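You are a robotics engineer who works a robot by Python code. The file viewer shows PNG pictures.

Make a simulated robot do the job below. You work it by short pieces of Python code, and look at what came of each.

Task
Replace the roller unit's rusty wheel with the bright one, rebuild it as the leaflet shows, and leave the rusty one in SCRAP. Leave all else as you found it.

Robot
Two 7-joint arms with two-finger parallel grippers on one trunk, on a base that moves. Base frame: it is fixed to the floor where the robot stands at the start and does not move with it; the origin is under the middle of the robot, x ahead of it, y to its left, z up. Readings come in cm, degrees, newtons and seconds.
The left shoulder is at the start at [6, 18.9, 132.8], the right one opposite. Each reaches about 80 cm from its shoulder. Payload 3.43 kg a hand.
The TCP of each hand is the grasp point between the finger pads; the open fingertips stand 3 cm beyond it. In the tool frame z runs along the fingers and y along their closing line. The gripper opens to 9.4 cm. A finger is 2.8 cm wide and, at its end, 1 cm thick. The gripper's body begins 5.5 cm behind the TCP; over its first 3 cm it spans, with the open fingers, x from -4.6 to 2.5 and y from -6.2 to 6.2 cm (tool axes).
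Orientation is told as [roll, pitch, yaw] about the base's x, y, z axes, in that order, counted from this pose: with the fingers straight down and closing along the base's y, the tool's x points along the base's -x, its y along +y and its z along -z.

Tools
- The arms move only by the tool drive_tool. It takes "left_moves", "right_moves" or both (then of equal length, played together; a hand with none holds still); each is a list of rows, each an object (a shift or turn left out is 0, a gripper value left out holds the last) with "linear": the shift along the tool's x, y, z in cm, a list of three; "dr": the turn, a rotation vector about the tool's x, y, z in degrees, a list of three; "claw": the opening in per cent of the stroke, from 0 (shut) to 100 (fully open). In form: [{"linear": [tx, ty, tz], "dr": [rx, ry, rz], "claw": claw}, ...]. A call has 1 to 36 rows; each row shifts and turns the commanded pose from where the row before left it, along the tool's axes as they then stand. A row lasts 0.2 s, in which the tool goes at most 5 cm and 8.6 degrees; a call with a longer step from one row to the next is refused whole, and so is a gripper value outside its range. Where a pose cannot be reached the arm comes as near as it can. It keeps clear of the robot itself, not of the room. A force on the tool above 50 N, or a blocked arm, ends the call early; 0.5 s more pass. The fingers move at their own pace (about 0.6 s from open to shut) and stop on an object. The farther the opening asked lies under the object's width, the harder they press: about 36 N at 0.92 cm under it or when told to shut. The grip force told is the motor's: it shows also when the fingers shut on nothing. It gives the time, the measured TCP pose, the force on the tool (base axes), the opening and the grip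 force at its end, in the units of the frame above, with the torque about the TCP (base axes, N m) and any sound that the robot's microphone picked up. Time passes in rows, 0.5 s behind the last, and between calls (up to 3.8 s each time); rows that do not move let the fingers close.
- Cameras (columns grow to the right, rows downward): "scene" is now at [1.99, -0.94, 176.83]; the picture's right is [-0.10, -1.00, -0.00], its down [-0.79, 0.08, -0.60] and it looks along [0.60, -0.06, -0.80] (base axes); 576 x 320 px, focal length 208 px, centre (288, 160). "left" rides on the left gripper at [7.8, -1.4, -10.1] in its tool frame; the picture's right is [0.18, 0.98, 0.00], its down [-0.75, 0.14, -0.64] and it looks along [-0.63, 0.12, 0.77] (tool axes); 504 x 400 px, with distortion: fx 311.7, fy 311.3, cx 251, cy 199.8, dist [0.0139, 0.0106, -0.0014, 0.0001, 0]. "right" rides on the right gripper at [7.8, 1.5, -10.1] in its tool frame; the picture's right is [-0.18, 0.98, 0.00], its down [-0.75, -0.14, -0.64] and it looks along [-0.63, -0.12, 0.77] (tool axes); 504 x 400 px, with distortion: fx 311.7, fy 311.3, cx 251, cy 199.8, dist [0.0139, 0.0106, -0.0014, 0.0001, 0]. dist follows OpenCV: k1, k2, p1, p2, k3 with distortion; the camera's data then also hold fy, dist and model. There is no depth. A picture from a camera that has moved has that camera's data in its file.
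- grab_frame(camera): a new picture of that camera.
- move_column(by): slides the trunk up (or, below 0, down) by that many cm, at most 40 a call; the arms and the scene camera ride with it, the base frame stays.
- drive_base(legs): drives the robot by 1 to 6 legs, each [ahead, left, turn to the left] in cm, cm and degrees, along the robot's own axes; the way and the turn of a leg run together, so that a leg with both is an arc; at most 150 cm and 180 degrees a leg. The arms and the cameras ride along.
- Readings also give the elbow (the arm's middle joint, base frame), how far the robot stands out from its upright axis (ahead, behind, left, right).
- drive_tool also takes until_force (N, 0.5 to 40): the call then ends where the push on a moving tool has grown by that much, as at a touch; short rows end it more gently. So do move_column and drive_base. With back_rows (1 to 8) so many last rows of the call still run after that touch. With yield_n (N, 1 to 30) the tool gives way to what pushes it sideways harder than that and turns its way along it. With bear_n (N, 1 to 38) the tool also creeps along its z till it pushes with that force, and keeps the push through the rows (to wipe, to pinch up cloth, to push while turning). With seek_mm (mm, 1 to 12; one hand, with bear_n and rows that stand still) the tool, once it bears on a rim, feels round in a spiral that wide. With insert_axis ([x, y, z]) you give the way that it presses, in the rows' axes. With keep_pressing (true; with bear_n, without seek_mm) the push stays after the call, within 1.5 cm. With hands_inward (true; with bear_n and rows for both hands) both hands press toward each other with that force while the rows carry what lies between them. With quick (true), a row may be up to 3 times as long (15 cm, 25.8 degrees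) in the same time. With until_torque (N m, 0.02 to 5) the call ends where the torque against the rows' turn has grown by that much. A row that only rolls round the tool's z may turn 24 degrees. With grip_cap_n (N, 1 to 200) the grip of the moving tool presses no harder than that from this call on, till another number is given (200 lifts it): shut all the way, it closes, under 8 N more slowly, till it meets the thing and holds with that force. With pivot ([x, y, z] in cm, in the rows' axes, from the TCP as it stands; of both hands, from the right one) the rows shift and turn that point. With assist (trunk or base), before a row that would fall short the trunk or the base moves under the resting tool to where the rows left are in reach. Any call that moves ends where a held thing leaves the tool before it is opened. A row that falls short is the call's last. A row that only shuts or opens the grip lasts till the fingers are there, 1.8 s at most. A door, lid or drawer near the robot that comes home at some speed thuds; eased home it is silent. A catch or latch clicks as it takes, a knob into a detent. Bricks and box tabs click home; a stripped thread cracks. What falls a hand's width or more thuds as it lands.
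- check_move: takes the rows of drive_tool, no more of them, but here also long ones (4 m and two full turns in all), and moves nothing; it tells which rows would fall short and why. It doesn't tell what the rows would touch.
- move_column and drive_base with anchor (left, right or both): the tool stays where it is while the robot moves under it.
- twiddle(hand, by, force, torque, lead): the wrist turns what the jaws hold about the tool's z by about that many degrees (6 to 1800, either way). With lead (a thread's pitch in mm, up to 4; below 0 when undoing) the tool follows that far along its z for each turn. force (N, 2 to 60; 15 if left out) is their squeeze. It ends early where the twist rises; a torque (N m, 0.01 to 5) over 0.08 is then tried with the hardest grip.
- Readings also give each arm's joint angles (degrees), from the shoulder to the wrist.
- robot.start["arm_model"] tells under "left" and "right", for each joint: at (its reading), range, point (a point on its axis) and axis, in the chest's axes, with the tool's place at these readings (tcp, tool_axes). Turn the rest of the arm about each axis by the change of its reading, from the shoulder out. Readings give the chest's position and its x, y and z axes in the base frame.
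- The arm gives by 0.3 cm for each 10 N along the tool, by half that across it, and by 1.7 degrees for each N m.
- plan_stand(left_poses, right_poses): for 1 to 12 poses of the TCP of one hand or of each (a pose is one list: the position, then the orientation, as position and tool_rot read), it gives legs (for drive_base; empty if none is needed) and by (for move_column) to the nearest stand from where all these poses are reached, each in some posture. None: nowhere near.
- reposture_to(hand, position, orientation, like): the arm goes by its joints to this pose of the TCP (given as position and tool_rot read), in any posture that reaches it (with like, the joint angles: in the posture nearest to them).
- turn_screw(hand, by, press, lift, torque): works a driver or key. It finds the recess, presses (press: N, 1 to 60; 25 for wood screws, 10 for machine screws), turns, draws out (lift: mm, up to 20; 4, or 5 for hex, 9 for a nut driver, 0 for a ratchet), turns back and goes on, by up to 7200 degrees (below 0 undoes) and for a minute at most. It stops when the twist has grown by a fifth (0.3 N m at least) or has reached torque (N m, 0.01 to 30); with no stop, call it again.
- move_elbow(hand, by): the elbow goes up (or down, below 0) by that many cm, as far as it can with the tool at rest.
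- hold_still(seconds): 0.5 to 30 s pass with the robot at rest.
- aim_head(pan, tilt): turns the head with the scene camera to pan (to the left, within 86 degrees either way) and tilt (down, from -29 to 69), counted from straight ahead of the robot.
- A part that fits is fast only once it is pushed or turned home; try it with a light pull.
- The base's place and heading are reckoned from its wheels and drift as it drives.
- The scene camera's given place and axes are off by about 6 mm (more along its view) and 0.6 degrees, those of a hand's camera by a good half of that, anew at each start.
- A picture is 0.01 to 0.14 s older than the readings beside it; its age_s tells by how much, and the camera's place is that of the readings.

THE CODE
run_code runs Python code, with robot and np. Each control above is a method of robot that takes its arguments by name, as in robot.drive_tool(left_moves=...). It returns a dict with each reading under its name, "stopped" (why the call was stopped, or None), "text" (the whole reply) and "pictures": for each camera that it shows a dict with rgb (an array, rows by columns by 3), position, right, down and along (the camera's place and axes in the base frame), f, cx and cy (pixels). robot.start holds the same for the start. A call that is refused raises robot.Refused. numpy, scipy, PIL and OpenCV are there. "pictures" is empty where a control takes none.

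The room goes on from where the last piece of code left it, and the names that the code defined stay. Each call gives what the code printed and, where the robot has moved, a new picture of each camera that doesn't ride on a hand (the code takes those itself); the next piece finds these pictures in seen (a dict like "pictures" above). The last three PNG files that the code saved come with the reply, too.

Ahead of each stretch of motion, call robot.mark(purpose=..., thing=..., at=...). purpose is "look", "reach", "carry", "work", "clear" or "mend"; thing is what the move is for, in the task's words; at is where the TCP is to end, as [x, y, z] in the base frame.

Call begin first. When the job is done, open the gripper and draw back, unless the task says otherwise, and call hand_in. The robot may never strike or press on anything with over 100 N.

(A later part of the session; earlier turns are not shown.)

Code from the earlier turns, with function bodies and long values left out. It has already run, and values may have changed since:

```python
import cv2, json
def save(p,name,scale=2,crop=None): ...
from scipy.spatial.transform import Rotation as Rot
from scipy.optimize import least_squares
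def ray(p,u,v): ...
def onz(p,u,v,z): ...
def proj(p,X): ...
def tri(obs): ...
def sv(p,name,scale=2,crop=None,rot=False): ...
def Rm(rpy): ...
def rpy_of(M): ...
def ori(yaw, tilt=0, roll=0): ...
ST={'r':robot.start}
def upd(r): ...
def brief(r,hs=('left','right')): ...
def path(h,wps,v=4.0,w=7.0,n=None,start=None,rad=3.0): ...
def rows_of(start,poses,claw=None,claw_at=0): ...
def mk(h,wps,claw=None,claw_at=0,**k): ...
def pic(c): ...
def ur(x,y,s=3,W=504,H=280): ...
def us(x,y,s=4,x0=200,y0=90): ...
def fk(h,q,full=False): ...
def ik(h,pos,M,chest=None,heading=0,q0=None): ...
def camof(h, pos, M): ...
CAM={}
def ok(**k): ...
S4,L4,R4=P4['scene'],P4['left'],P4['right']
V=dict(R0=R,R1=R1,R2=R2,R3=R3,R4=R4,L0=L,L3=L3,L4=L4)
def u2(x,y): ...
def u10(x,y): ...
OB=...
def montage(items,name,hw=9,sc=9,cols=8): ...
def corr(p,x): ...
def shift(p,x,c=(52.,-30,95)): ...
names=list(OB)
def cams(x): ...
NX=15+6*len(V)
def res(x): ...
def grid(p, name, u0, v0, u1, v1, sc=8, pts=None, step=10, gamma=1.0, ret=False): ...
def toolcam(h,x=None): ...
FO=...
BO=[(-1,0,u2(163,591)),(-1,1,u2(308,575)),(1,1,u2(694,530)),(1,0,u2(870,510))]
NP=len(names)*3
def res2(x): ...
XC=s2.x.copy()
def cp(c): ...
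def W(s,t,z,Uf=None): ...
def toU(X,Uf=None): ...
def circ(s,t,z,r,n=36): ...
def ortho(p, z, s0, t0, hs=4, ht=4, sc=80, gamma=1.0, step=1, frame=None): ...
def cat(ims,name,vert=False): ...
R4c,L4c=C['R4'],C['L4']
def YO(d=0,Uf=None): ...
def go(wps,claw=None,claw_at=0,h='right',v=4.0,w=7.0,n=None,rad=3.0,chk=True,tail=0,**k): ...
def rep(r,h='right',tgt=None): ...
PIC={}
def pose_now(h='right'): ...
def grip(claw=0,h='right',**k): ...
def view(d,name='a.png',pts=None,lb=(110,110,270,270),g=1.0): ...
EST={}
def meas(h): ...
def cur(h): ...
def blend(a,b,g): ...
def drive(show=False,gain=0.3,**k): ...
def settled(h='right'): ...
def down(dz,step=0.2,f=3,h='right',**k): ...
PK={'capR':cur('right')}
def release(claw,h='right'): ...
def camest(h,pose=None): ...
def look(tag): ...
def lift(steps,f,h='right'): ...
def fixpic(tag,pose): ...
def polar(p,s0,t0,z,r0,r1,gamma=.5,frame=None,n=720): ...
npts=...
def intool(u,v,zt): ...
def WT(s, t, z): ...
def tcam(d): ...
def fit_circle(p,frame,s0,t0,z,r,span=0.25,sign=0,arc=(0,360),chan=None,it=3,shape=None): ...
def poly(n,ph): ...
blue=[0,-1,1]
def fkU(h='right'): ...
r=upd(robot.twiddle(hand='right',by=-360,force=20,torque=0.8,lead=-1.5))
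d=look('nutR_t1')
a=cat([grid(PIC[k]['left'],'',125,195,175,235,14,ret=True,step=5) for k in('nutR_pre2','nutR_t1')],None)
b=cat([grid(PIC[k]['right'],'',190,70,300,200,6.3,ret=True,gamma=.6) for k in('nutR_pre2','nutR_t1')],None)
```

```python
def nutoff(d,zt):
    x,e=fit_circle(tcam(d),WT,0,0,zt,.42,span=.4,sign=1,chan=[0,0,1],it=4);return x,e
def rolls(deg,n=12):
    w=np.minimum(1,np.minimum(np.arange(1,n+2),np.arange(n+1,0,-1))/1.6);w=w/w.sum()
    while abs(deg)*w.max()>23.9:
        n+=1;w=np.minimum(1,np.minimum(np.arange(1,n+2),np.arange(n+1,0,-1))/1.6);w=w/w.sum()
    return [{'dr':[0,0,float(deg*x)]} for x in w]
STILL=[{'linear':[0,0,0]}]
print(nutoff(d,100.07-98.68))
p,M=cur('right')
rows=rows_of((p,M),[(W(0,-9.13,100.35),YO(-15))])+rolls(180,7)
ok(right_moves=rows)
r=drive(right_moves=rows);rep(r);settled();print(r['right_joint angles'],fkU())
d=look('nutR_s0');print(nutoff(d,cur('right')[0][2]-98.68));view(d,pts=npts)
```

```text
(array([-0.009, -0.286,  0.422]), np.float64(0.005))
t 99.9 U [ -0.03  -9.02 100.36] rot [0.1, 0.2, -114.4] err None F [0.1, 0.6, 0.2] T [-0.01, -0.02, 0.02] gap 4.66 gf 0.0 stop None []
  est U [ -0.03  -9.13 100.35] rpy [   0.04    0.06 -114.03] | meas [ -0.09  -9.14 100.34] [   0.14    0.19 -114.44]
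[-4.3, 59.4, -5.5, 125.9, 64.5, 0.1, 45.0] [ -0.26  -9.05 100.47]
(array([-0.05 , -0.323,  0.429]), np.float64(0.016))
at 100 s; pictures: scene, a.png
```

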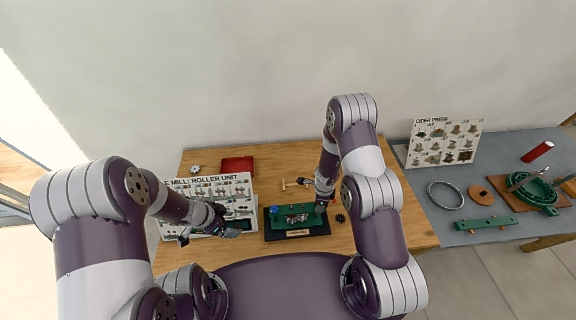

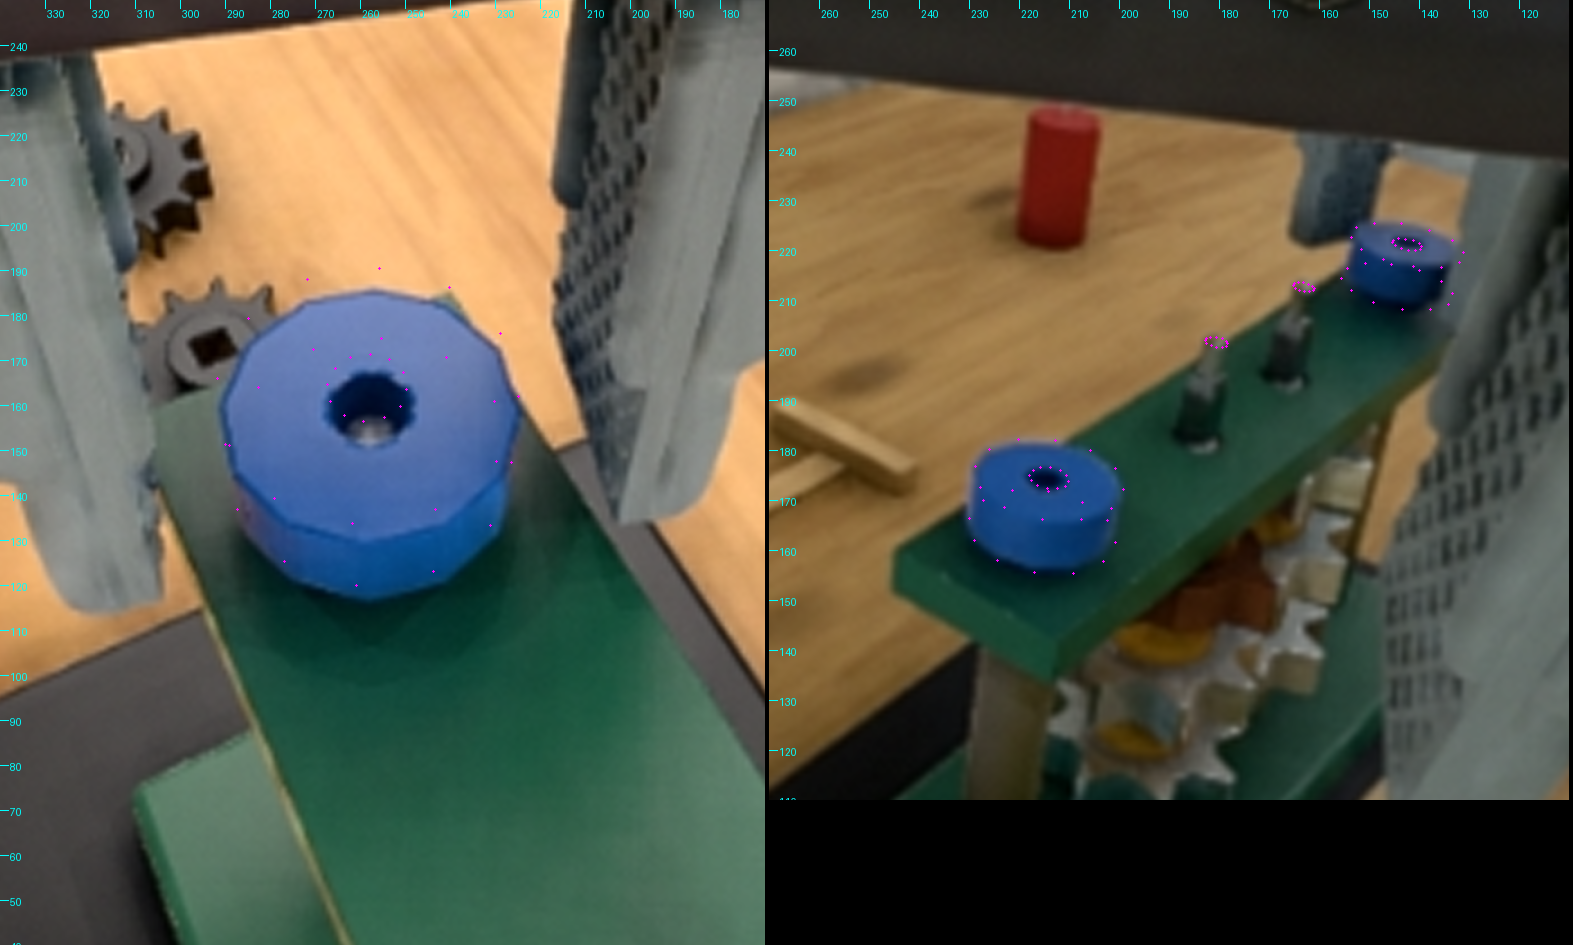

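```python
def stroke_off(pull=0.25,deg=-270):
    rows=[{'linear':[0,0,0],'claw':0},{'linear':[0,0,-pull]}]+rolls(deg)+STILL*2
    r=drive(right_moves=rows,grip_cap_n=200)
    print('t',r['t'],'U',toU(np.array(r['right_position'])).round(2),r['right_tool_rot'],'Fm',r.get('right_mean force'),'T',r['right_torque'],'gap',r['right_finger_gap'],r['stopped'],[l for l in r['text'].split('\n') if 'heard' in l])
    return r
r=stroke_off();print(r['right_joint angles'])
d=look('nutR_s1');print(nutoff(d,1.9));view(d,pts=npts)
```

```text
t 104.2 U [ -0.15  -9.09 100.54] [-0.6, 0.4, 156.3] Fm [2.24, 2.91, -0.91] T [0.41, -0.02, -0.01] gap 2.88 None []
[-4.1, 57.4, -3.0, 125.4, -43.8, -0.7, -117.5]
(array([-0.023, -0.209,  0.443]), np.float64(0.013))
at 104 s; pictures: scene, a.png
```

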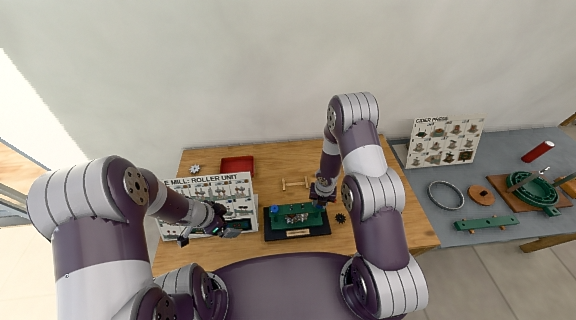

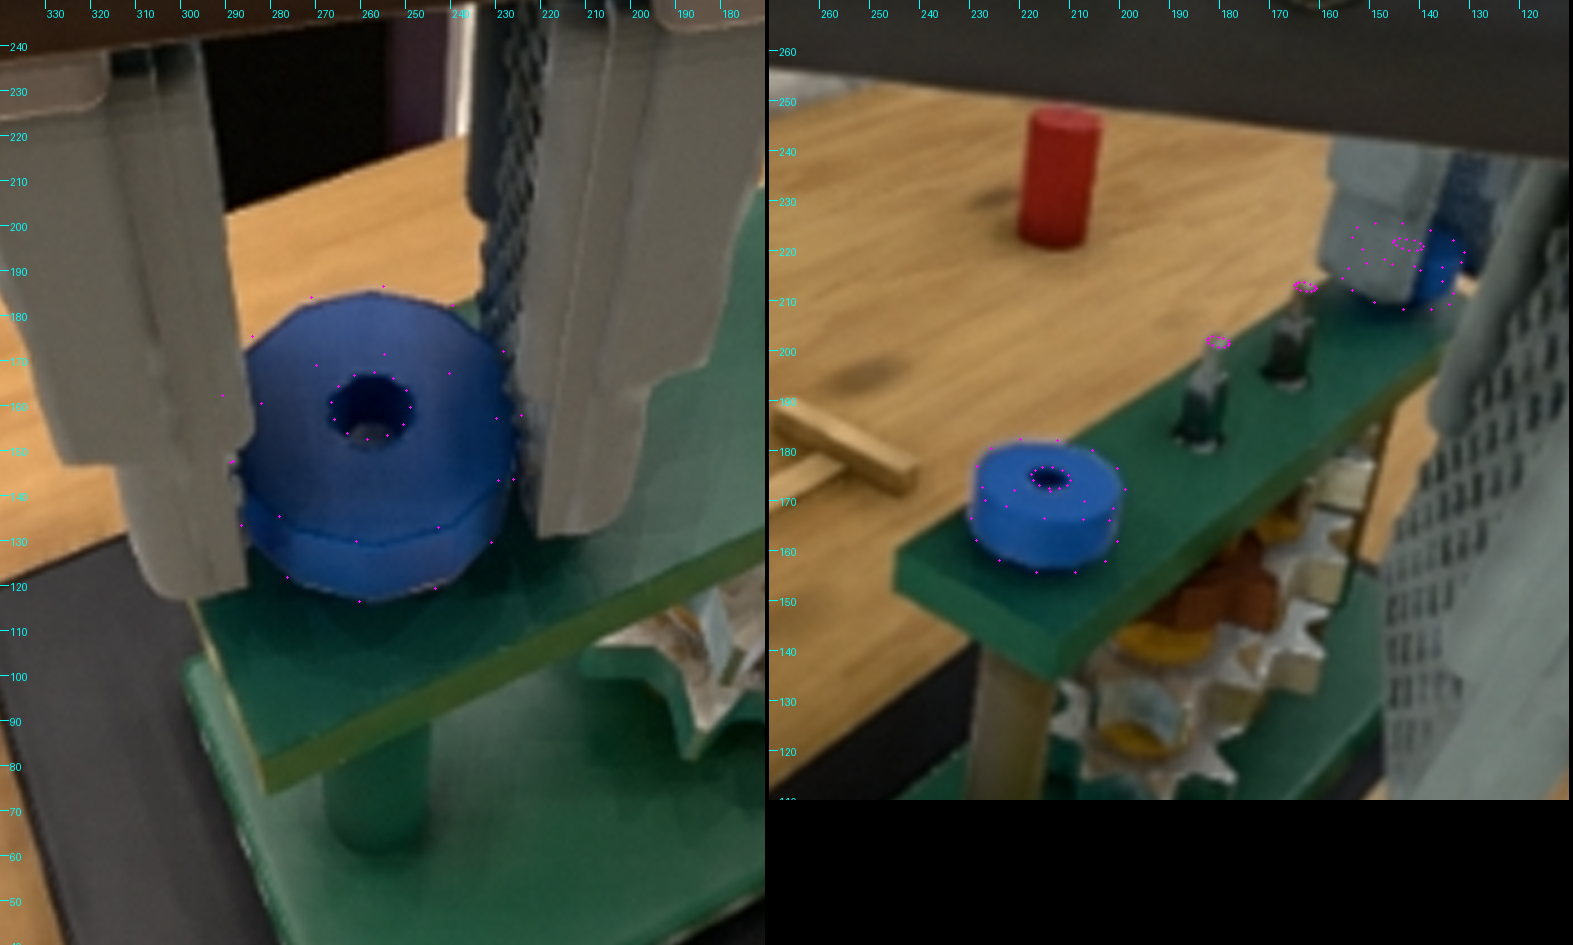

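```python
def back(dz,deg=270,claw=44):
    rows=[{'linear':[0,0,0],'claw':claw},{'linear':[0,0,dz]}]+rolls(deg)
    return drive(right_moves=rows)
def track(ref,img,box,sr=4):
    # subpixel shift of a patch between two pictures
    u0,v0,u1,v1=box;f=8
    A=cv2.resize(np.asarray(ref)[v0:v1,u0:u1].astype(np.float32),None,fx=f,fy=f,interpolation=cv2.INTER_CUBIC)
    B=cv2.resize(np.asarray(img)[v0-sr:v1+sr,u0-sr:u1+sr].astype(np.float32),None,fx=f,fy=f,interpolation=cv2.INTER_CUBIC)
    m=cv2.matchTemplate(B,A,cv2.TM_CCOEFF_NORMED);_,mx,_,loc=cv2.minMaxLoc(m)
    return np.array(loc)/f-sr,round(mx,2)
def nutrise(d,box=(137,216,150,225),refbox=(203,166,226,183),ref=None):
    ref=L4['rgb'] if ref is None else ref
    a,ma=track(ref,d['left']['rgb'],box,12);b,mb=track(ref,d['left']['rgb'],refbox)
    return (a-b).round(2),ma,mb
print(proj(L4c,W(0,-9.15,99.56))-proj(L4c,W(0,-9.15,98.56)))
for k in('nutR_pre2','nutR_t1','nutR_s0'):print(k,nutrise(PIC[k]))
pull=0.25
for i in range(2):
    back(pull-0.1);d=look('nutR_b%d'%i);print('rise',nutrise(d),nutoff(d,1.9))
    pull=0.35;r=stroke_off(pull)
d=look('nutR_s3');view(d,pts=npts)
```

```text
[[-1.56386446  6.23883267]]
nutR_pre2 (array([0., 0.]), 0.93, 0.97)
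nutR_t1 (array([0.  , 0.75]), 0.93, 0.97)
nutR_s0 (array([-0.12,  0.75]), 0.93, 0.97)
rise (array([0.  , 1.38]), 0.89, 0.97) (array([-0.032, -0.291,  0.448]), np.float64(0.016))
t 112.6 U [ -0.08  -9.09 100.67] [-0.5, 0.5, 156.4] Fm [2.18, 4.05, -5.09] T [0.21, 0.09, -0.04] gap 2.87 None []
rise (array([-0.38,  1.88]), 0.9, 0.97) (array([-0.165, -0.227,  0.443]), np.float64(0.009))
t 121.0 U [ -0.14  -9.11 100.65] [-0.4, 0.5, 156.3] Fm [5.07, 2.64, -5.56] T [0.19, -0.08, -0.02] gap 2.87 None []
at 121 s; pictures: scene, a.png
```

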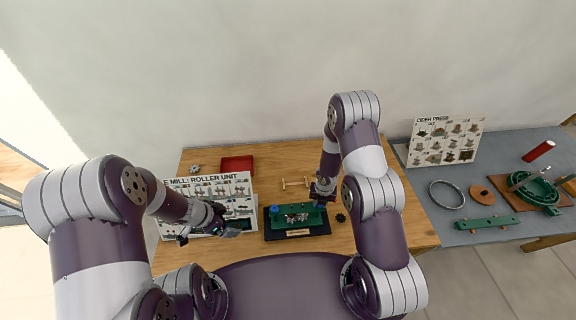

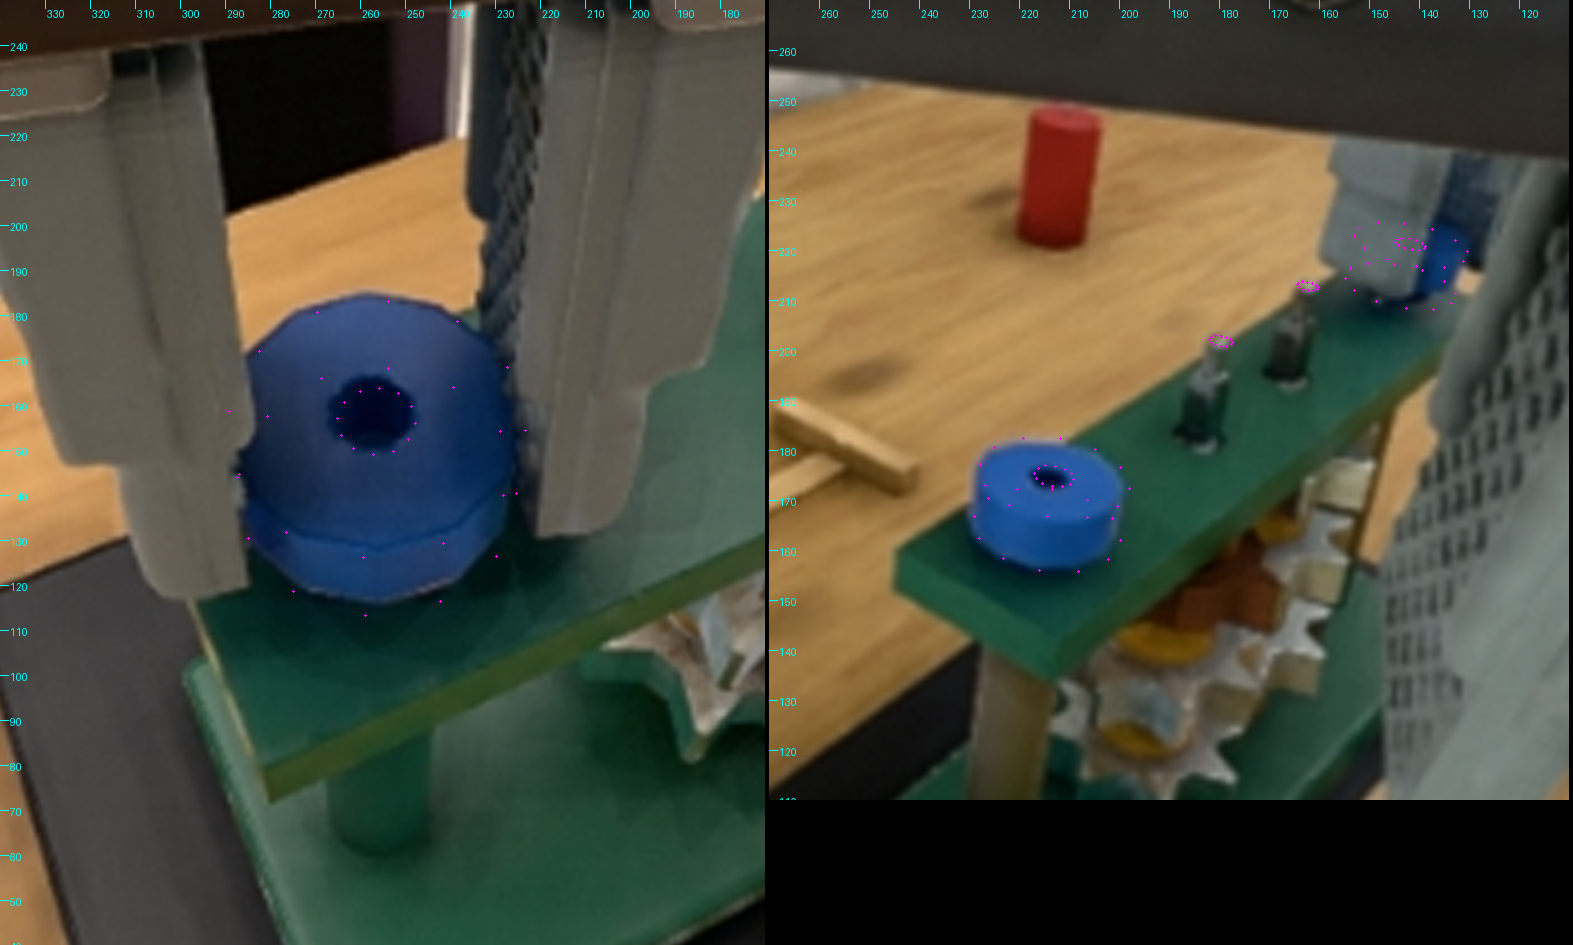

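```python
def back(dz,deg=270,claw=44,F=None):
    p,M=cur('right');dw=np.array([0,0,-dz])
    if F is not None: dw[:2]=np.clip(np.array(F[:2])*0.012,-.08,.08)
    rows=[{'linear':[0,0,0],'claw':claw},{'linear':(M.T@dw).tolist()}]+rolls(deg)
    return drive(right_moves=rows)
turns=3.25
for i in range(6):
    F=ST['r']['right_mean force']
    if F[2]>-2.0: print('free?');break
    back(pull-0.094,F=F);d=look('nutR_b%d'%(i+2));print(turns,'rise',nutrise(d),nutoff(d,1.9))
    r=stroke_off(pull);turns+=.75
d=look('nutR_s9');view(d,pts=npts);print(turns)
```

```text
3.25 rise (array([-0.62,  2.38]), 0.89, 0.97) (array([-0.147, -0.178,  0.443]), np.float64(0.01))
t 129.2 U [  0.01  -9.16 101.05] [-0.5, 0.8, 155.8] Fm [1.83, 0.62, -0.97] T [-0.08, -0.44, -0.03] gap 2.84 None []
free?
4.0
at 129 s; pictures: scene, a.png
```

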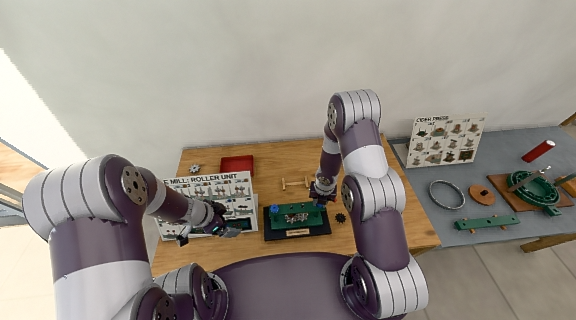

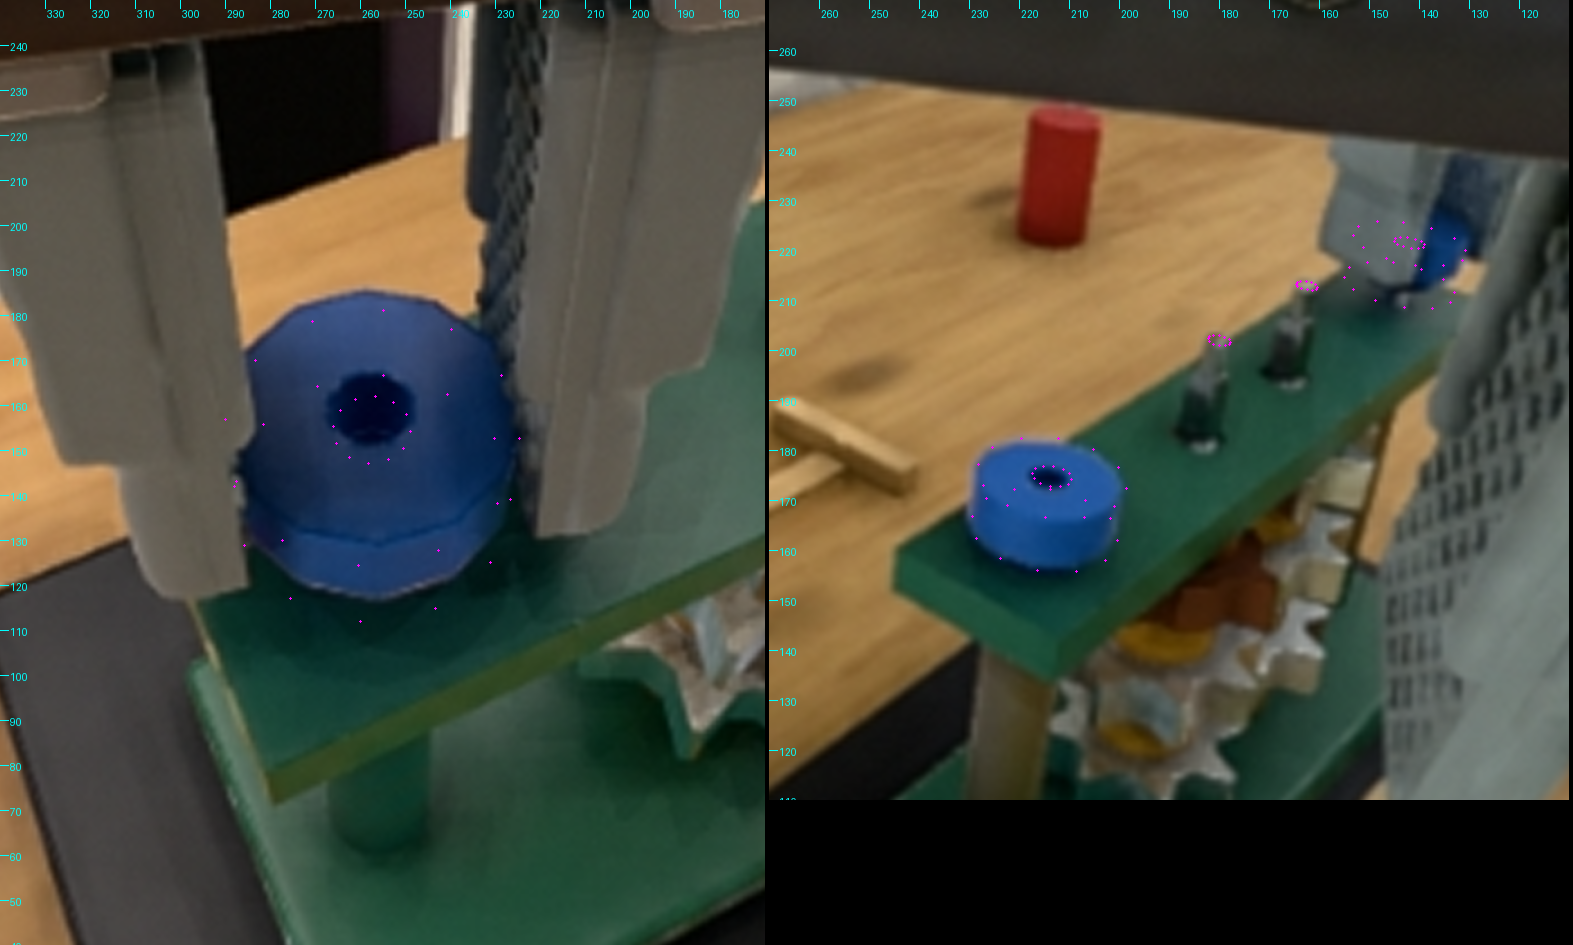

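```python
r=lift([.2]*3+[.4]*3,8);settled()
d=look('nutR_up');view(d,pts=None)
```

```text
t 130.8 U [ -0.53  -9.12 102.77] rot [0.0, 1.3, 155.6] err None F [-1.3, 0.0, -1.5] T [0.03, 0.05, -0.05] gap 2.84 gf 35.7 stop None []
  est U [ -0.25  -9.11 102.77] rpy [ -0.28   0.75 155.76] | meas [ -0.54  -9.11 102.72] [ -0.03   1.26 155.64]
at 131 s; pictures: scene, a.png
```

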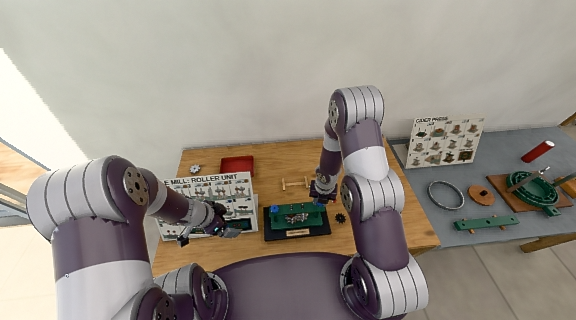

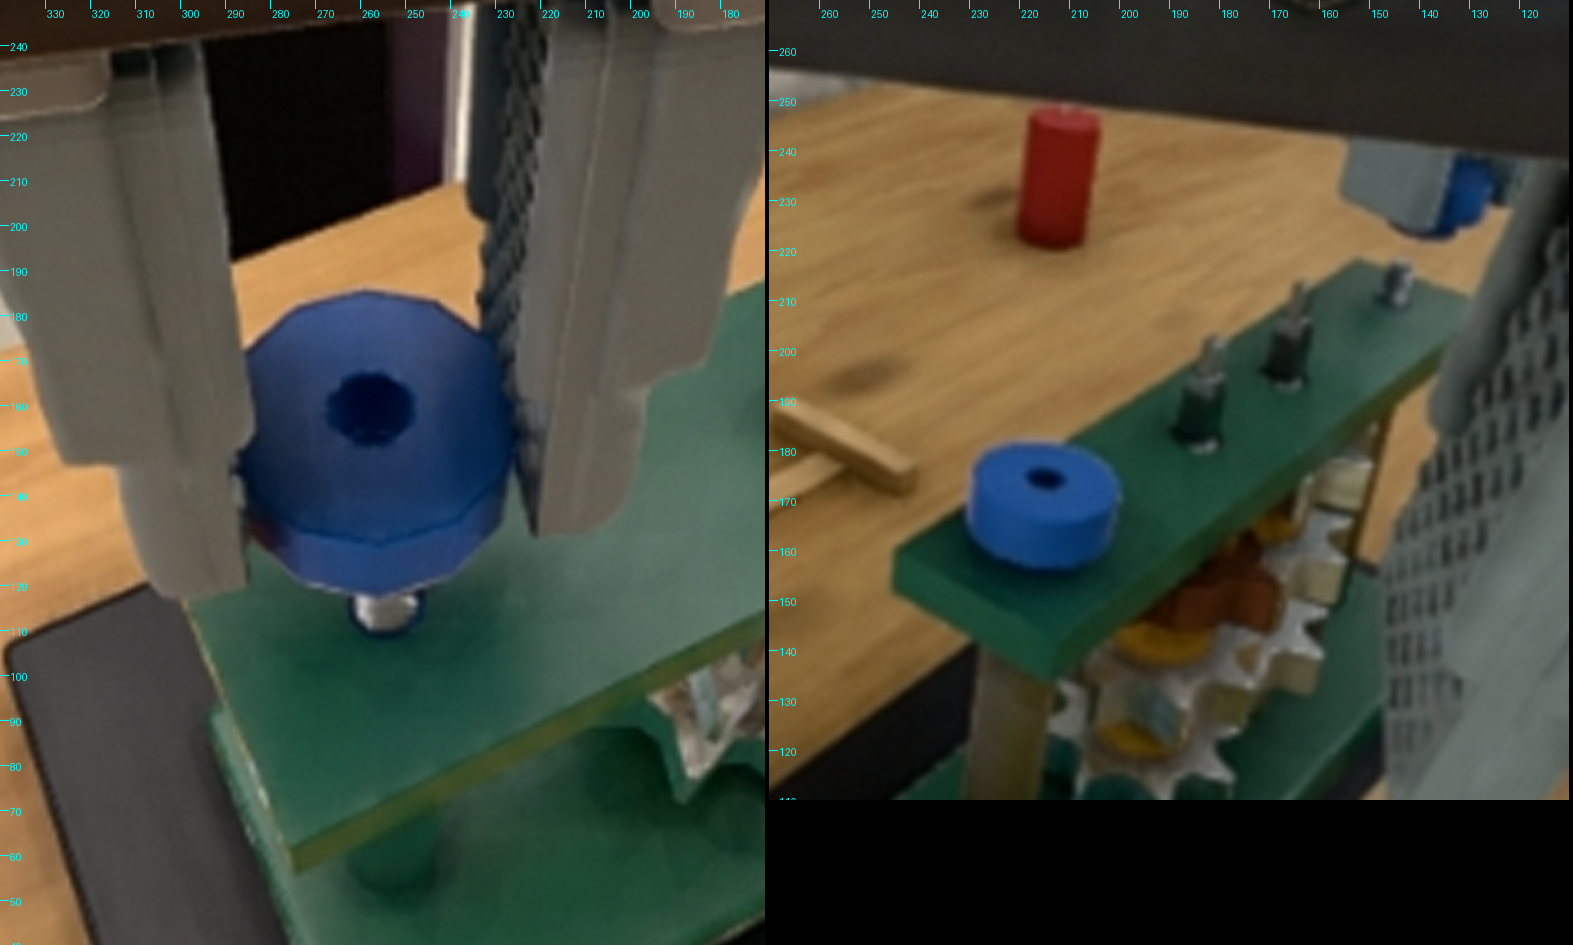

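```python
EST['right']=meas('right')
robot.mark(purpose='carry',thing='right blue nut',at=W(16,-19,85.9).tolist())
r=go([(W(7,-15,103.5),YO(45)),(W(16,-19,96),YO(10)),(W(16,-19,86.7),YO(0))]);settled();print(r['right_joint angles'])
r=down(1.6,0.2,3);PK['nutR']=cur('right');d=look('nutR_set')
assert r['stopped']
robot.mark(purpose='clear',thing='right blue nut',at=W(16,-19,92).tolist())
release(48);d=look('nutR_rel');view(d,'a.png')
```

```text
t 134.2 U [ 16.03 -19.08  86.56] rot [0.5, -0.4, 81.5] err [ 0.03 -0.08 -0.14] F [-0.1, 0.1, -0.5] T [-0.01, 0.02, -0.01] gap 2.84 gf 35.4 stop None []
  est U [ 16.   -19.01  86.66] rpy [ 0.15 -0.1  81.25] | meas [ 15.99 -19.03  86.57] [ 0.5  -0.34 81.47]
[8.7, 100.7, -15.7, 62.8, 0.4, 32.7, -99.7]
t 135.7 U [ 16.1  -19.    85.78] rot [0.5, -0.4, 81.5] err None F [-0.3, 0.5, 0.2] T [0.0, 0.0, 0.0] gap 2.84 gf 35.7 stop stopped in row 5 (right hand): the force on the tool changed by as much as was asked; the commanded pose now lies on the row's line, as far along as the tool got ["stopped in row 5 (right hand): the force on the tool changed by as much as was asked; the commanded pose now lies on the row's line, as far along as the tool got"]
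  est U [ 16.05 -18.96  85.76] rpy [ 0.48 -0.34 81.47] | meas [ 16.05 -18.96  85.76] [ 0.48 -0.34 81.47]
t 136.3 U [ 16.09 -19.    85.77] rot [0.5, -0.4, 81.5] err None F [0.1, -0.8, 0.3] T [0.03, -0.02, 0.01] gap 4.46 gf 0.0 stop None []
at 136 s; pictures: scene, a.png
```

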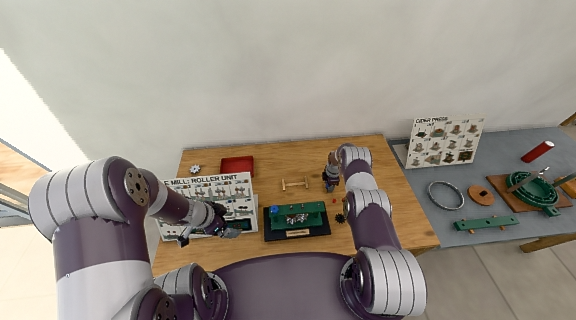

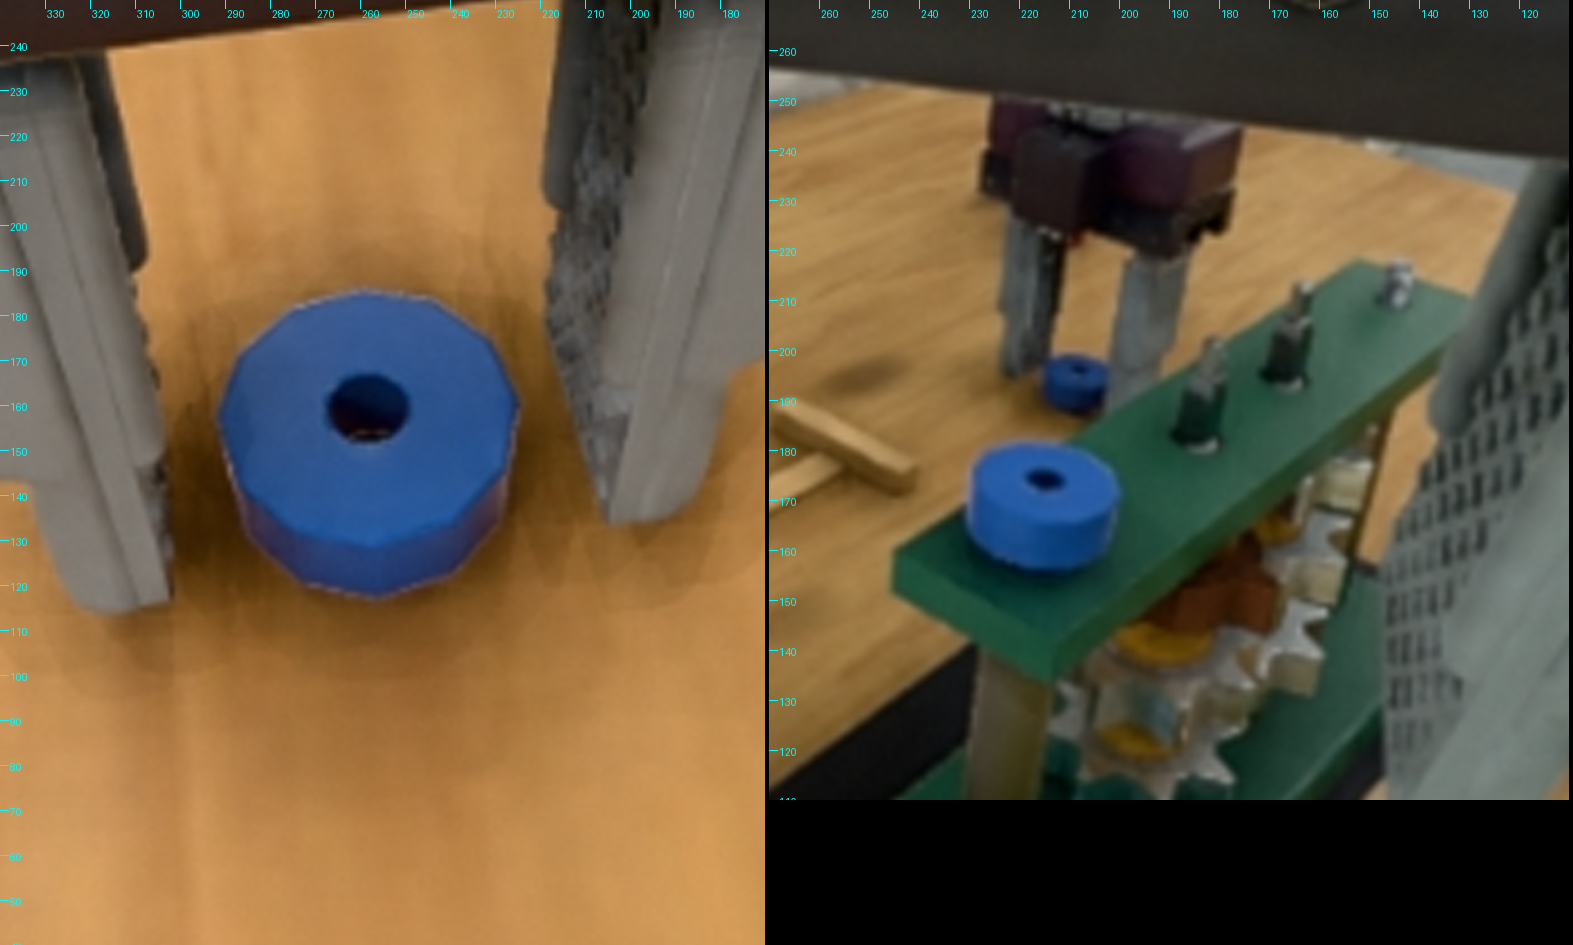

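```python
def rawpose(pp,h='right'):
    B=np.stack([pp['right'],pp['down'],pp['along']],1);M=B@CAM[h]['R'].T;u,_,vt=np.linalg.svd(M);M=u@vt
    return pp['position']-M@CAM[h]['p'],M
def fkpose(r_,h='right'):
    Hc=np.array(r_['chest axes']).T;p,M=fk(h,r_[h+'_joint angles']);return Hc@p+r_['chest position'],Hc@M
# statistics of the three pose sources
tags=[k for k in PIC if 'right_raw' in PIC[k]]
D1=np.array([rawpose(PIC[k]['right_raw'])[0]-PIC[k]['r']['right_position'] for k in tags])
D2=np.array([fkpose(PIC[k]['r'])[0]-PIC[k]['r']['right_position'] for k in tags])
D3=np.array([fkpose(PIC[k]['r'])[0]-rawpose(PIC[k]['right_raw'])[0] for k in tags])
for D in(D1,D2,D3):print(D.mean(0).round(3),D.std(0).round(3))
FKB=D2.mean(0)
def bestpose(d):
    r_=d['r'];a=rawpose(d['right_raw']);b=(np.array(r_['right_position']),Rm(r_['right_tool_rot']));c=fkpose(r_)
    return (a[0]-D1.mean(0)+b[0]+c[0]-FKB)/3,Rot.from_matrix(np.array([a[1],b[1]])).mean().as_matrix()
def g45(x,y): return (340-x/4.5,250-y/4.5)
V2=dict(V);OB2={k:dict(v) for k,v in OB.items() if k not in('rkLF',)}
for k in('gearR_pre','gearR_grip','gearL_pre','gearL_up','capL_up','nutR_pre','nutR_pre2','nutR_t1','nutR_s0','nutR_s1','gearR_rel','gearL_rel'):
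    q=camof('right',*bestpose(PIC[k]));q['rgb']=PIC[k]['right']['rgb'];V2['r'+k]=q
def holepx(k,t,z):
    q=PIC[k]['right'];x,e=fit_circle(q,W,0,t,z,.42,span=.4,sign=1,chan=[0,0,1],it=4);return tuple(proj(q,W(x[0],x[1],z))[0])
for k in('gearL_up','capL_up'):OB2['nutL']['r'+k]=holepx(k,9.15,98.56)
OB2['nutR']['rnutR_pre']=holepx('nutR_pre',-9.45,98.56);OB2['nutR']['rnutR_pre2']=holepx('nutR_pre2',-9.15,98.56)
OB2['nutR1']={'rnutR_t1':holepx('nutR_t1',-9.25,98.56),'rnutR_s0':holepx('nutR_s0',-8.95,98.56)}
OB2['brNR']={'rnutR_t1':(280.2,84.0),'rnutR_pre2':(281,89.2),'rnutR_s0':(240,185.1),'rnutR_pre':g45(275,773)}
OB2['brFR']={'rnutR_t1':(197.5,121),'rnutR_pre2':(199,126.5),'rnutR_s0':(305.6,159.3),'rnutR_s1':(280.7,80.7),'rnutR_pre':g45(637,598)}
OB2['pinL']={'rgearR_pre':(279.6,213.3),'rgearL_pre':(259.8,178.4),'L4':(181.2,201.8)}
OB2['pinR']={'rgearR_pre':(256.9,148.9),'rgearL_pre':(222.7,80),'rgearR_grip':(259.3,177.8),'rgearL_up':(226,50.4),'rcapL_up':g45(448,921),'L4':(163.8,212.6)}
OB2['gearRt']={'rgearR_rel':g45(358,382),'rnutR_s0':g45(210,346)}
montage([(n+' '+k,V2[k],uv) for n in('nutR1','brNR','brFR','pinL','pinR','gearRt') for k,uv in OB2[n].items() if k!='L4'],'m.png')
names2=list(OB2);NX2=15+6*len(V2);NP2=3*len(names2)
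def cams2(x):
    out={}
    for i,k in enumerate(V2):
        p=corr(V2[k],x[6:12] if k[0]=='L' else x[0:6])
        if k[1] in '0123': p=shift(p,np.array([x[12],x[13],0,0,0,x[14]]))
        y=x[15+6*i:21+6*i];out[k]=shift(p,y,p['position']+12.8*p['along'])
    return out
def res3(x):
    Cc=cams2(x);X=dict(zip(names2,x[NX2:NX2+NP2].reshape(-1,3)));e=[]
    for n in names2:
        for k,uv in OB2[n].items(): e+=list((proj(Cc[k],X[n])[0]-uv)/0.6)
    e+=list(x[:12]/np.array([.3,.3,.3,.35,.35,.35]*2))+list(x[12:15]/0.3)
    for i,k in enumerate(V2): e+=list(x[15+6*i:21+6*i]/np.array([.05 if k[0]=='r' else .08]*3+[.06]*3))
    tc=toolcam('right',x[:6]);w,x0,zt,dy,bx,bz,b0,b1=x[NX2+NP2:]
    for g,sy,k,uv in FO: e+=list((proj(tc,[x0+(w if k=='n' else -w),sy*(g/2+dy),zt])[0]-uv)/0.6)
    for sy,k,uv in BO: e+=list((proj(tc,[bx,sy*(b0,b1)[k],bz])[0]-uv)/0.5)
    e+=[(w-1.38)/.05,x0/.2,(zt-3)/.15,dy/.2,(bx-2.5)/.3]
    e+=[(X['nutR'][2]-X['nutL'][2])/.02,(X['capR'][2]-X['capL'][2])/.02,(X['pinR'][2]-X['pinL'][2])/.02,(X['brNR'][2]-X['brFR'][2])/.02,(X['brNR'][2]-X['brNL'][2])/.02]+[(X['labNR'][2]-X[k][2])/.02 for k in('labFR','labFL','labNL')]
    e+=list(((X['nutR']+X['nutL']-X['capR']-X['capL'])[:2])/.06)+list((X['nutR1']-X['nutR']-[0,0,.125])/.02)+list((X['pinR']-X['capR'])[:2]/.03)+list((X['pinL']-X['capL'])[:2]/.03)
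    return np.array(e)
old=dict(zip(names,XC[NX:NX+NP].reshape(-1,3)))
old.update(nutR1=old['nutR'],brNR=W(-2.15,-11.6,96.85),brFR=W(2.15,-11.6,96.85),pinL=W(0,2.275,99.4),pinR=W(0,-2.275,99.4),gearRt=W(-1,-21,83.8))
x0=np.r_[XC[:15],np.zeros(6*len(V2)),np.ravel([old[n] for n in names2]),XC[NX+NP:]]
s3=least_squares(res3,x0,loss='soft_l1',max_nfev=25)
print(s3.x[:15].round(2),s3.x[NX2+NP2:].round(2));C2=cams2(s3.x)
for n,Xn in zip(names2,s3.x[NX2:NX2+NP2].reshape(-1,3)):
    print(n,toU(Xn).round(2),{k:(proj(C2[k],Xn)[0]-uv).round(1).tolist() for k,uv in OB2[n].items()})
print(np.sqrt(np.diag(np.linalg.inv(s3.jac.T@s3.jac)))[:15].round(2))
print(dict(zip(V2,s3.x[15:NX2].reshape(-1,6).round(2).tolist())))
```

```text
[-0.087  0.1    0.013] [0.076 0.114 0.082]
[-0.091  0.164  0.149] [0.093 0.09  0.077]
[-0.005  0.064  0.136] [0.107 0.098 0.11 ]
[-0.3   0.28 -0.49  0.22  0.12 -0.01  0.15  0.27  0.1   0.23  0.01  0.32  0.18 -0.08  0.19] [ 1.38 -0.09  3.02  0.11  2.31 -6.41  3.99  2.2 ]
nutR [-0.01 -9.09 98.37] {'R1': [-0.5, -0.3], 'R3': [-0.4, 0.2], 'R4': [0.1, -0.1], 'L4': [-0.2, -0.0], 'rnutR_pre': [-0.4, 0.2], 'rnutR_pre2': [0.1, 0.2]}
nutL [ 0.01  9.28 98.37] {'R2': [-0.5, 0.5], 'R3': [0.0, -0.1], 'R4': [-0.1, -0.2], 'L4': [0.0, 0.1], 'L0': [1.1, 0.2], 'rgearL_up': [-0.0, -0.3], 'rcapL_up': [0.4, 0.1]}
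capR [ 0.03 -2.17 99.84] {'R1': [1.1, 0.3], 'R2': [0.1, -1.0], 'R3': [-0.1, -0.3], 'R4': [0.1, -0.2], 'L4': [-0.2, 0.1]}
capL [ 0.03  2.4  99.84] {'R2': [0.6, -0.0], 'R3': [-0.0, -0.1], 'R4': [0.1, -0.1], 'L4': [0.2, 0.1]}
labNR [-7.09 -4.92 84.09] {'R0': [0.4, 0.4], 'R3': [-0.0, -0.8], 'R4': [0.2, 0.2], 'L3': [0.1, -0.3]}
labFR [-4.86 -4.93 84.09] {'R0': [-0.5, 0.1], 'R3': [-0.0, -0.1], 'R4': [0.1, 0.3], 'L3': [0.1, -0.3]}
labFL [-4.9   5.15 84.09] {'R0': [-0.3, -0.1], 'R3': [0.1, 0.2], 'R4': [-0.2, 0.0], 'L3': [0.1, 0.1], 'L4': [0.5, -0.5], 'L0': [-0.3, -0.2]}
labNL [-7.1   5.1  84.09] {'R0': [0.2, -0.2], 'L3': [-0.2, 0.4], 'L4': [-0.2, 0.2], 'L0': [0.1, 0.2]}
plNL [-3.91 11.53 85.55] {'R2': [0.1, -0.1], 'R3': [0.1, -0.0], 'R4': [-0.4, 0.0], 'L3': [0.3, 0.1], 'L4': [-0.1, -0.0]}
plNR [ -3.95 -11.28  85.34] {'R0': [-0.3, 0.1], 'R1': [0.3, 0.0], 'L3': [-0.2, -0.3]}
brNL [-2.11 11.51 96.56] {'R2': [-0.5, -0.1], 'R3': [0.1, 0.3], 'R4': [-0.2, 0.2], 'L3': [-0.5, -0.0], 'L4': [-0.1, -0.4]}
rkLN [16.53  4.58 83.32] {'R2': [-0.3, 0.8], 'R3': [1.0, -0.7], 'R4': [0.1, 0.0], 'L4': [0.3, 0.3]}
rkRN [16.55 -8.48 83.24] {'R3': [0.2, 0.1], 'R4': [-0.2, -0.1], 'L4': [-0.1, -0.1]}
nutR1 [-0.01 -9.09 98.49] {'rnutR_t1': [-0.0, 0.0], 'rnutR_s0': [-0.2, 0.1]}
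brNR [ -2.18 -11.38  96.56] {'rnutR_t1': [0.0, 0.2], 'rnutR_pre2': [-0.3, 0.1], 'rnutR_s0': [-0.1, 0.8], 'rnutR_pre': [0.2, 0.0]}
brFR [  2.13 -11.39  96.56] {'rnutR_t1': [0.0, -0.1], 'rnutR_pre2': [0.3, -0.1], 'rnutR_s0': [4.9, -1.5], 'rnutR_s1': [0.2, 0.3], 'rnutR_pre': [-0.0, -0.1]}
pinL [ 0.03  2.42 99.28] {'rgearR_pre': [0.2, -0.2], 'rgearL_pre': [-0.2, -0.2], 'L4': [-0.0, 0.0]}
pinR [ 0.02 -2.17 99.28] {'rgearR_pre': [-0.3, 0.3], 'rgearL_pre': [0.3, 0.0], 'rgearR_grip': [-0.3, 0.1], 'rgearL_up': [0.1, -0.1], 'rcapL_up': [0.0, -0.1], 'L4': [-0.3, 0.2]}
gearRt [ -1.08 -20.78  83.77] {'rgearR_rel': [-0.2, 0.0], 'rnutR_s0': [-0.5, 0.1]}
[0.04 0.11 0.14 0.15 0.13 0.08 0.17 0.2  0.18 0.19 0.17 0.2  0.07 0.08 0.15]
{'R0': [0.01, -0.05, 0.02, -0.01, -0.01, -0.01], 'R1': [0.03, 0.12, 0.03, 0.02, -0.01, 0.01], 'R2': [-0.0, -0.04, -0.01, -0.01, -0.01, -0.01], 'R3': [-0.06, -0.1, -0.09, -0.02, 0.04, 0.02], 'R4': [0.03, 0.0, -0.01, 0.01, -0.01, -0.03], 'L0': [0.05, 0.16, -0.01, 0.01, -0.0, 0.02], 'L3': [-0.02, -0.01, -0.02, 0.01, 0.0, -0.01], 'L4': [-0.07, 0.01, 0.02, -0.0, -0.0, -0.01], 'rgearR_pre': [0.03, 0.0, 0.0, -0.0, -0.0, 0.0], 'rgearR_grip': [0.06, -0.01, 0.01, -0.0, -0.0, -0.0], 'rgearL_pre': [-0.03, 0.0, -0.02, 0.0, 0.0, -0.01], 'rgearL_up': [-0.03, -0.04, -0.03, -0.01, 0.0, -0.0], 'rcapL_up': [-0.05, 0.0, 0.0, 0.0, 0.01, 0.01], 'rnutR_pre': [0.03, -0.01, 0.01, -0.0, -0.0, -0.0], 'rnutR_pre2': [0.0, 0.02, 0.0, 0.0, 0.0, 0.0], 'rnutR_t1': [0.0, 0.02, 0.0, 0.0, 0.0, -0.0], 'rnutR_s0': [0.02, 0.0, 0.01, 0.0, 0.01, 0.0], 'rnutR_s1': [-0.09, 0.0, 0.02, -0.0, 0.0, -0.0], 'rgearR_rel': [0.03, -0.01, 0.0, -0.0, -0.0, -0.0], 'rgearL_rel': [0.0, 0.0, -0.0, -0.0, -0.0, -0.0]}
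at 136 s; pictures: m.png
```

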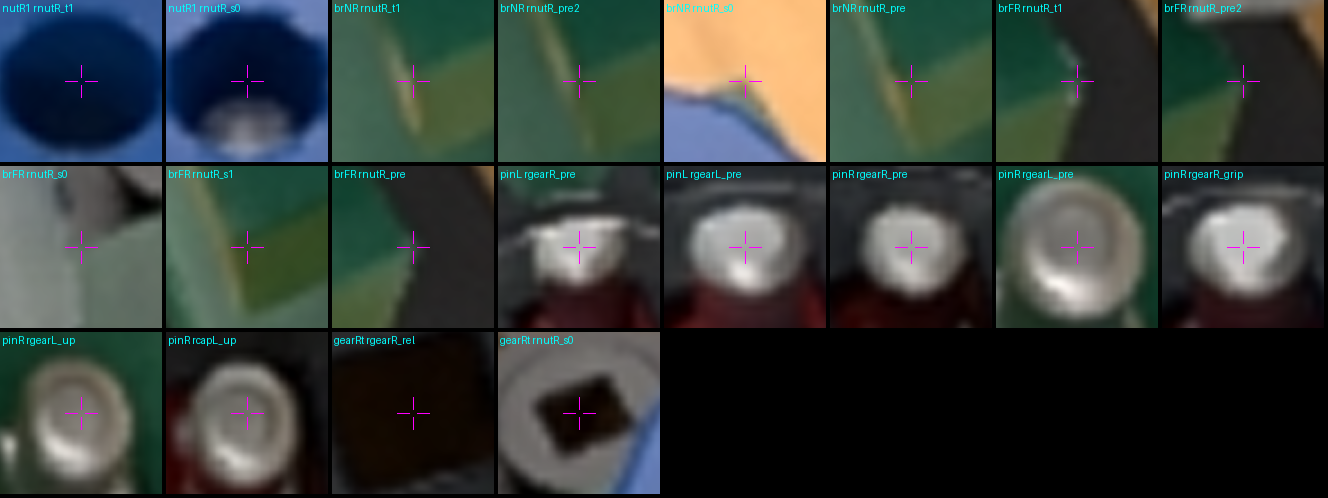

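```python
MT={'right':s3.x[:6].copy(),'left':s3.x[6:12].copy()};TC=toolcam('right',MT['right'])
U=dict(c=W(0.015,0.105,0)[:2],yaw=-8.9);U1=dict(U)
RB=np.mean([rawpose(PIC[k]['right_raw'])[1].T@D for k,D in zip(tags,D1)],0);print(RB)
def meas(h):
    r_=ST['r'];b=(np.array(r_[h+'_position'],float),Rm(r_[h+'_tool_rot']));a=pose_now(h)
    M=Rot.from_matrix(np.array([a[1],b[1]])).mean().as_matrix()
    if h=='left': return (a[0]+b[0])/2,M
    Hc=np.array(r_['chest axes']).T;H1=np.array(PIC['nutR_pre']['r']['chest axes']).T
    return (a[0]-M@RB+b[0]+fkpose(r_)[0]-Hc@H1.T@FKB)/3,M
def look(tag):
    d={};pose=meas('right')
    for c in('left','right'):
        raw=pic(c);q=camest(c,pose) if c=='right' else corr(raw,MT[c]);q['rgb']=raw['rgb'];d[c]=q;d[c+'_raw']=raw
    d['pose']=pose;d['r']=ST['r'];PIC[tag]=d;return d
TN,TS=9.185,2.29
npts=np.vstack([circ(0,t,z,r,n) for t in(TN,-TN) for z,r,n in((98.37,1.6,12),(98.37,.42,12))]+[circ(0,t,99.28,.27,12) for t in(TS,-TS)])
EST['right']=meas('right')
robot.mark(purpose='reach',thing='left blue nut',at=W(0,TN,100.2).tolist())
wps=[(W(16,-19,95),YO(-22)),(W(10,-13,105),YO(-70)),(W(0,5,105.5),YO(-160)),(W(0,TN,104.5),YO(-195)),(W(0,TN,100.2),None)]
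r=go(wps,w=8.2,rad=2.5);settled();print(r['right_joint angles'])
d=look('nutL_pre');print(nutoff(d,d['pose'][0][2]-98.37));view(d,pts=npts)
```

```text
[-0.10551245  0.06334249 -0.01298585]
t 142.8 U [  0.28   9.67 100.38] rot [-0.1, 0.1, -113.9] err [0.28 0.48 0.18] F [-0.5, 0.6, 0.1] T [0.02, 0.0, 0.01] gap 4.46 gf 0.0 stop None []
  est U [  0.32   9.61 100.36] rpy [  -0.11    0.11 -113.82] | meas [  0.32   9.61 100.36] [  -0.11    0.11 -113.82]
[-33.2, 60.4, -2.2, 108.5, 0.6, 13.2, 137.3]
code31:17: RuntimeWarning: invalid value encountered in divide
  k=g.argmax(0);rr=r*sh+dr[k];w=np.clip(g.max(0),0,np.percentile(g.max(0),70));w/=w.max()
Traceback (most recent call last):
  File "code43", line 22, in <module>
    d=look('nutL_pre');print(nutoff(d,d['pose'][0][2]-98.37));view(d,pts=npts)
                             ~~~~~~^^^^^^^^^^^^^^^^^^^^^^^^^
  File "code36", line 3, in nutoff
    x,e=fit_circle(tcam(d),WT,0,0,zt,.42,span=.4,sign=1,chan=[0,0,1],it=4);return x,e
        ~~~~~~~~~~^^^^^^^^^^^^^^^^^^^^^^^^^^^^^^^^^^^^^^^^^^^^^^^^^^^^^^^^
  File "code31", line 19, in fit_circle
    o=least_squares(lambda x:w*(np.hypot(ps-x[0],pt-x[1])-x[2]*sh),[s0,t0,r],loss='cauchy',f_scale=.02)
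ValueError: Residuals are not finite in the initial point.
at 143 s; pictures: scene
```

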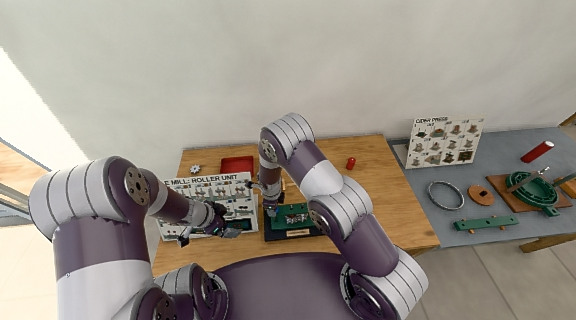

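```python
d=PIC['nutL_pre']
def findhole(d,t,z,s=0):
    x,e=fit_circle(d['right'],W,s,t,z,.42,span=.3,sign=1,chan=[0,0,1],it=4);return x,e
print(findhole(d,TN,98.37));view(d,pts=npts)
```

```text
(array([0.055, 9.236, 0.461]), np.float64(0.018))
at 143 s; pictures: a.png
```

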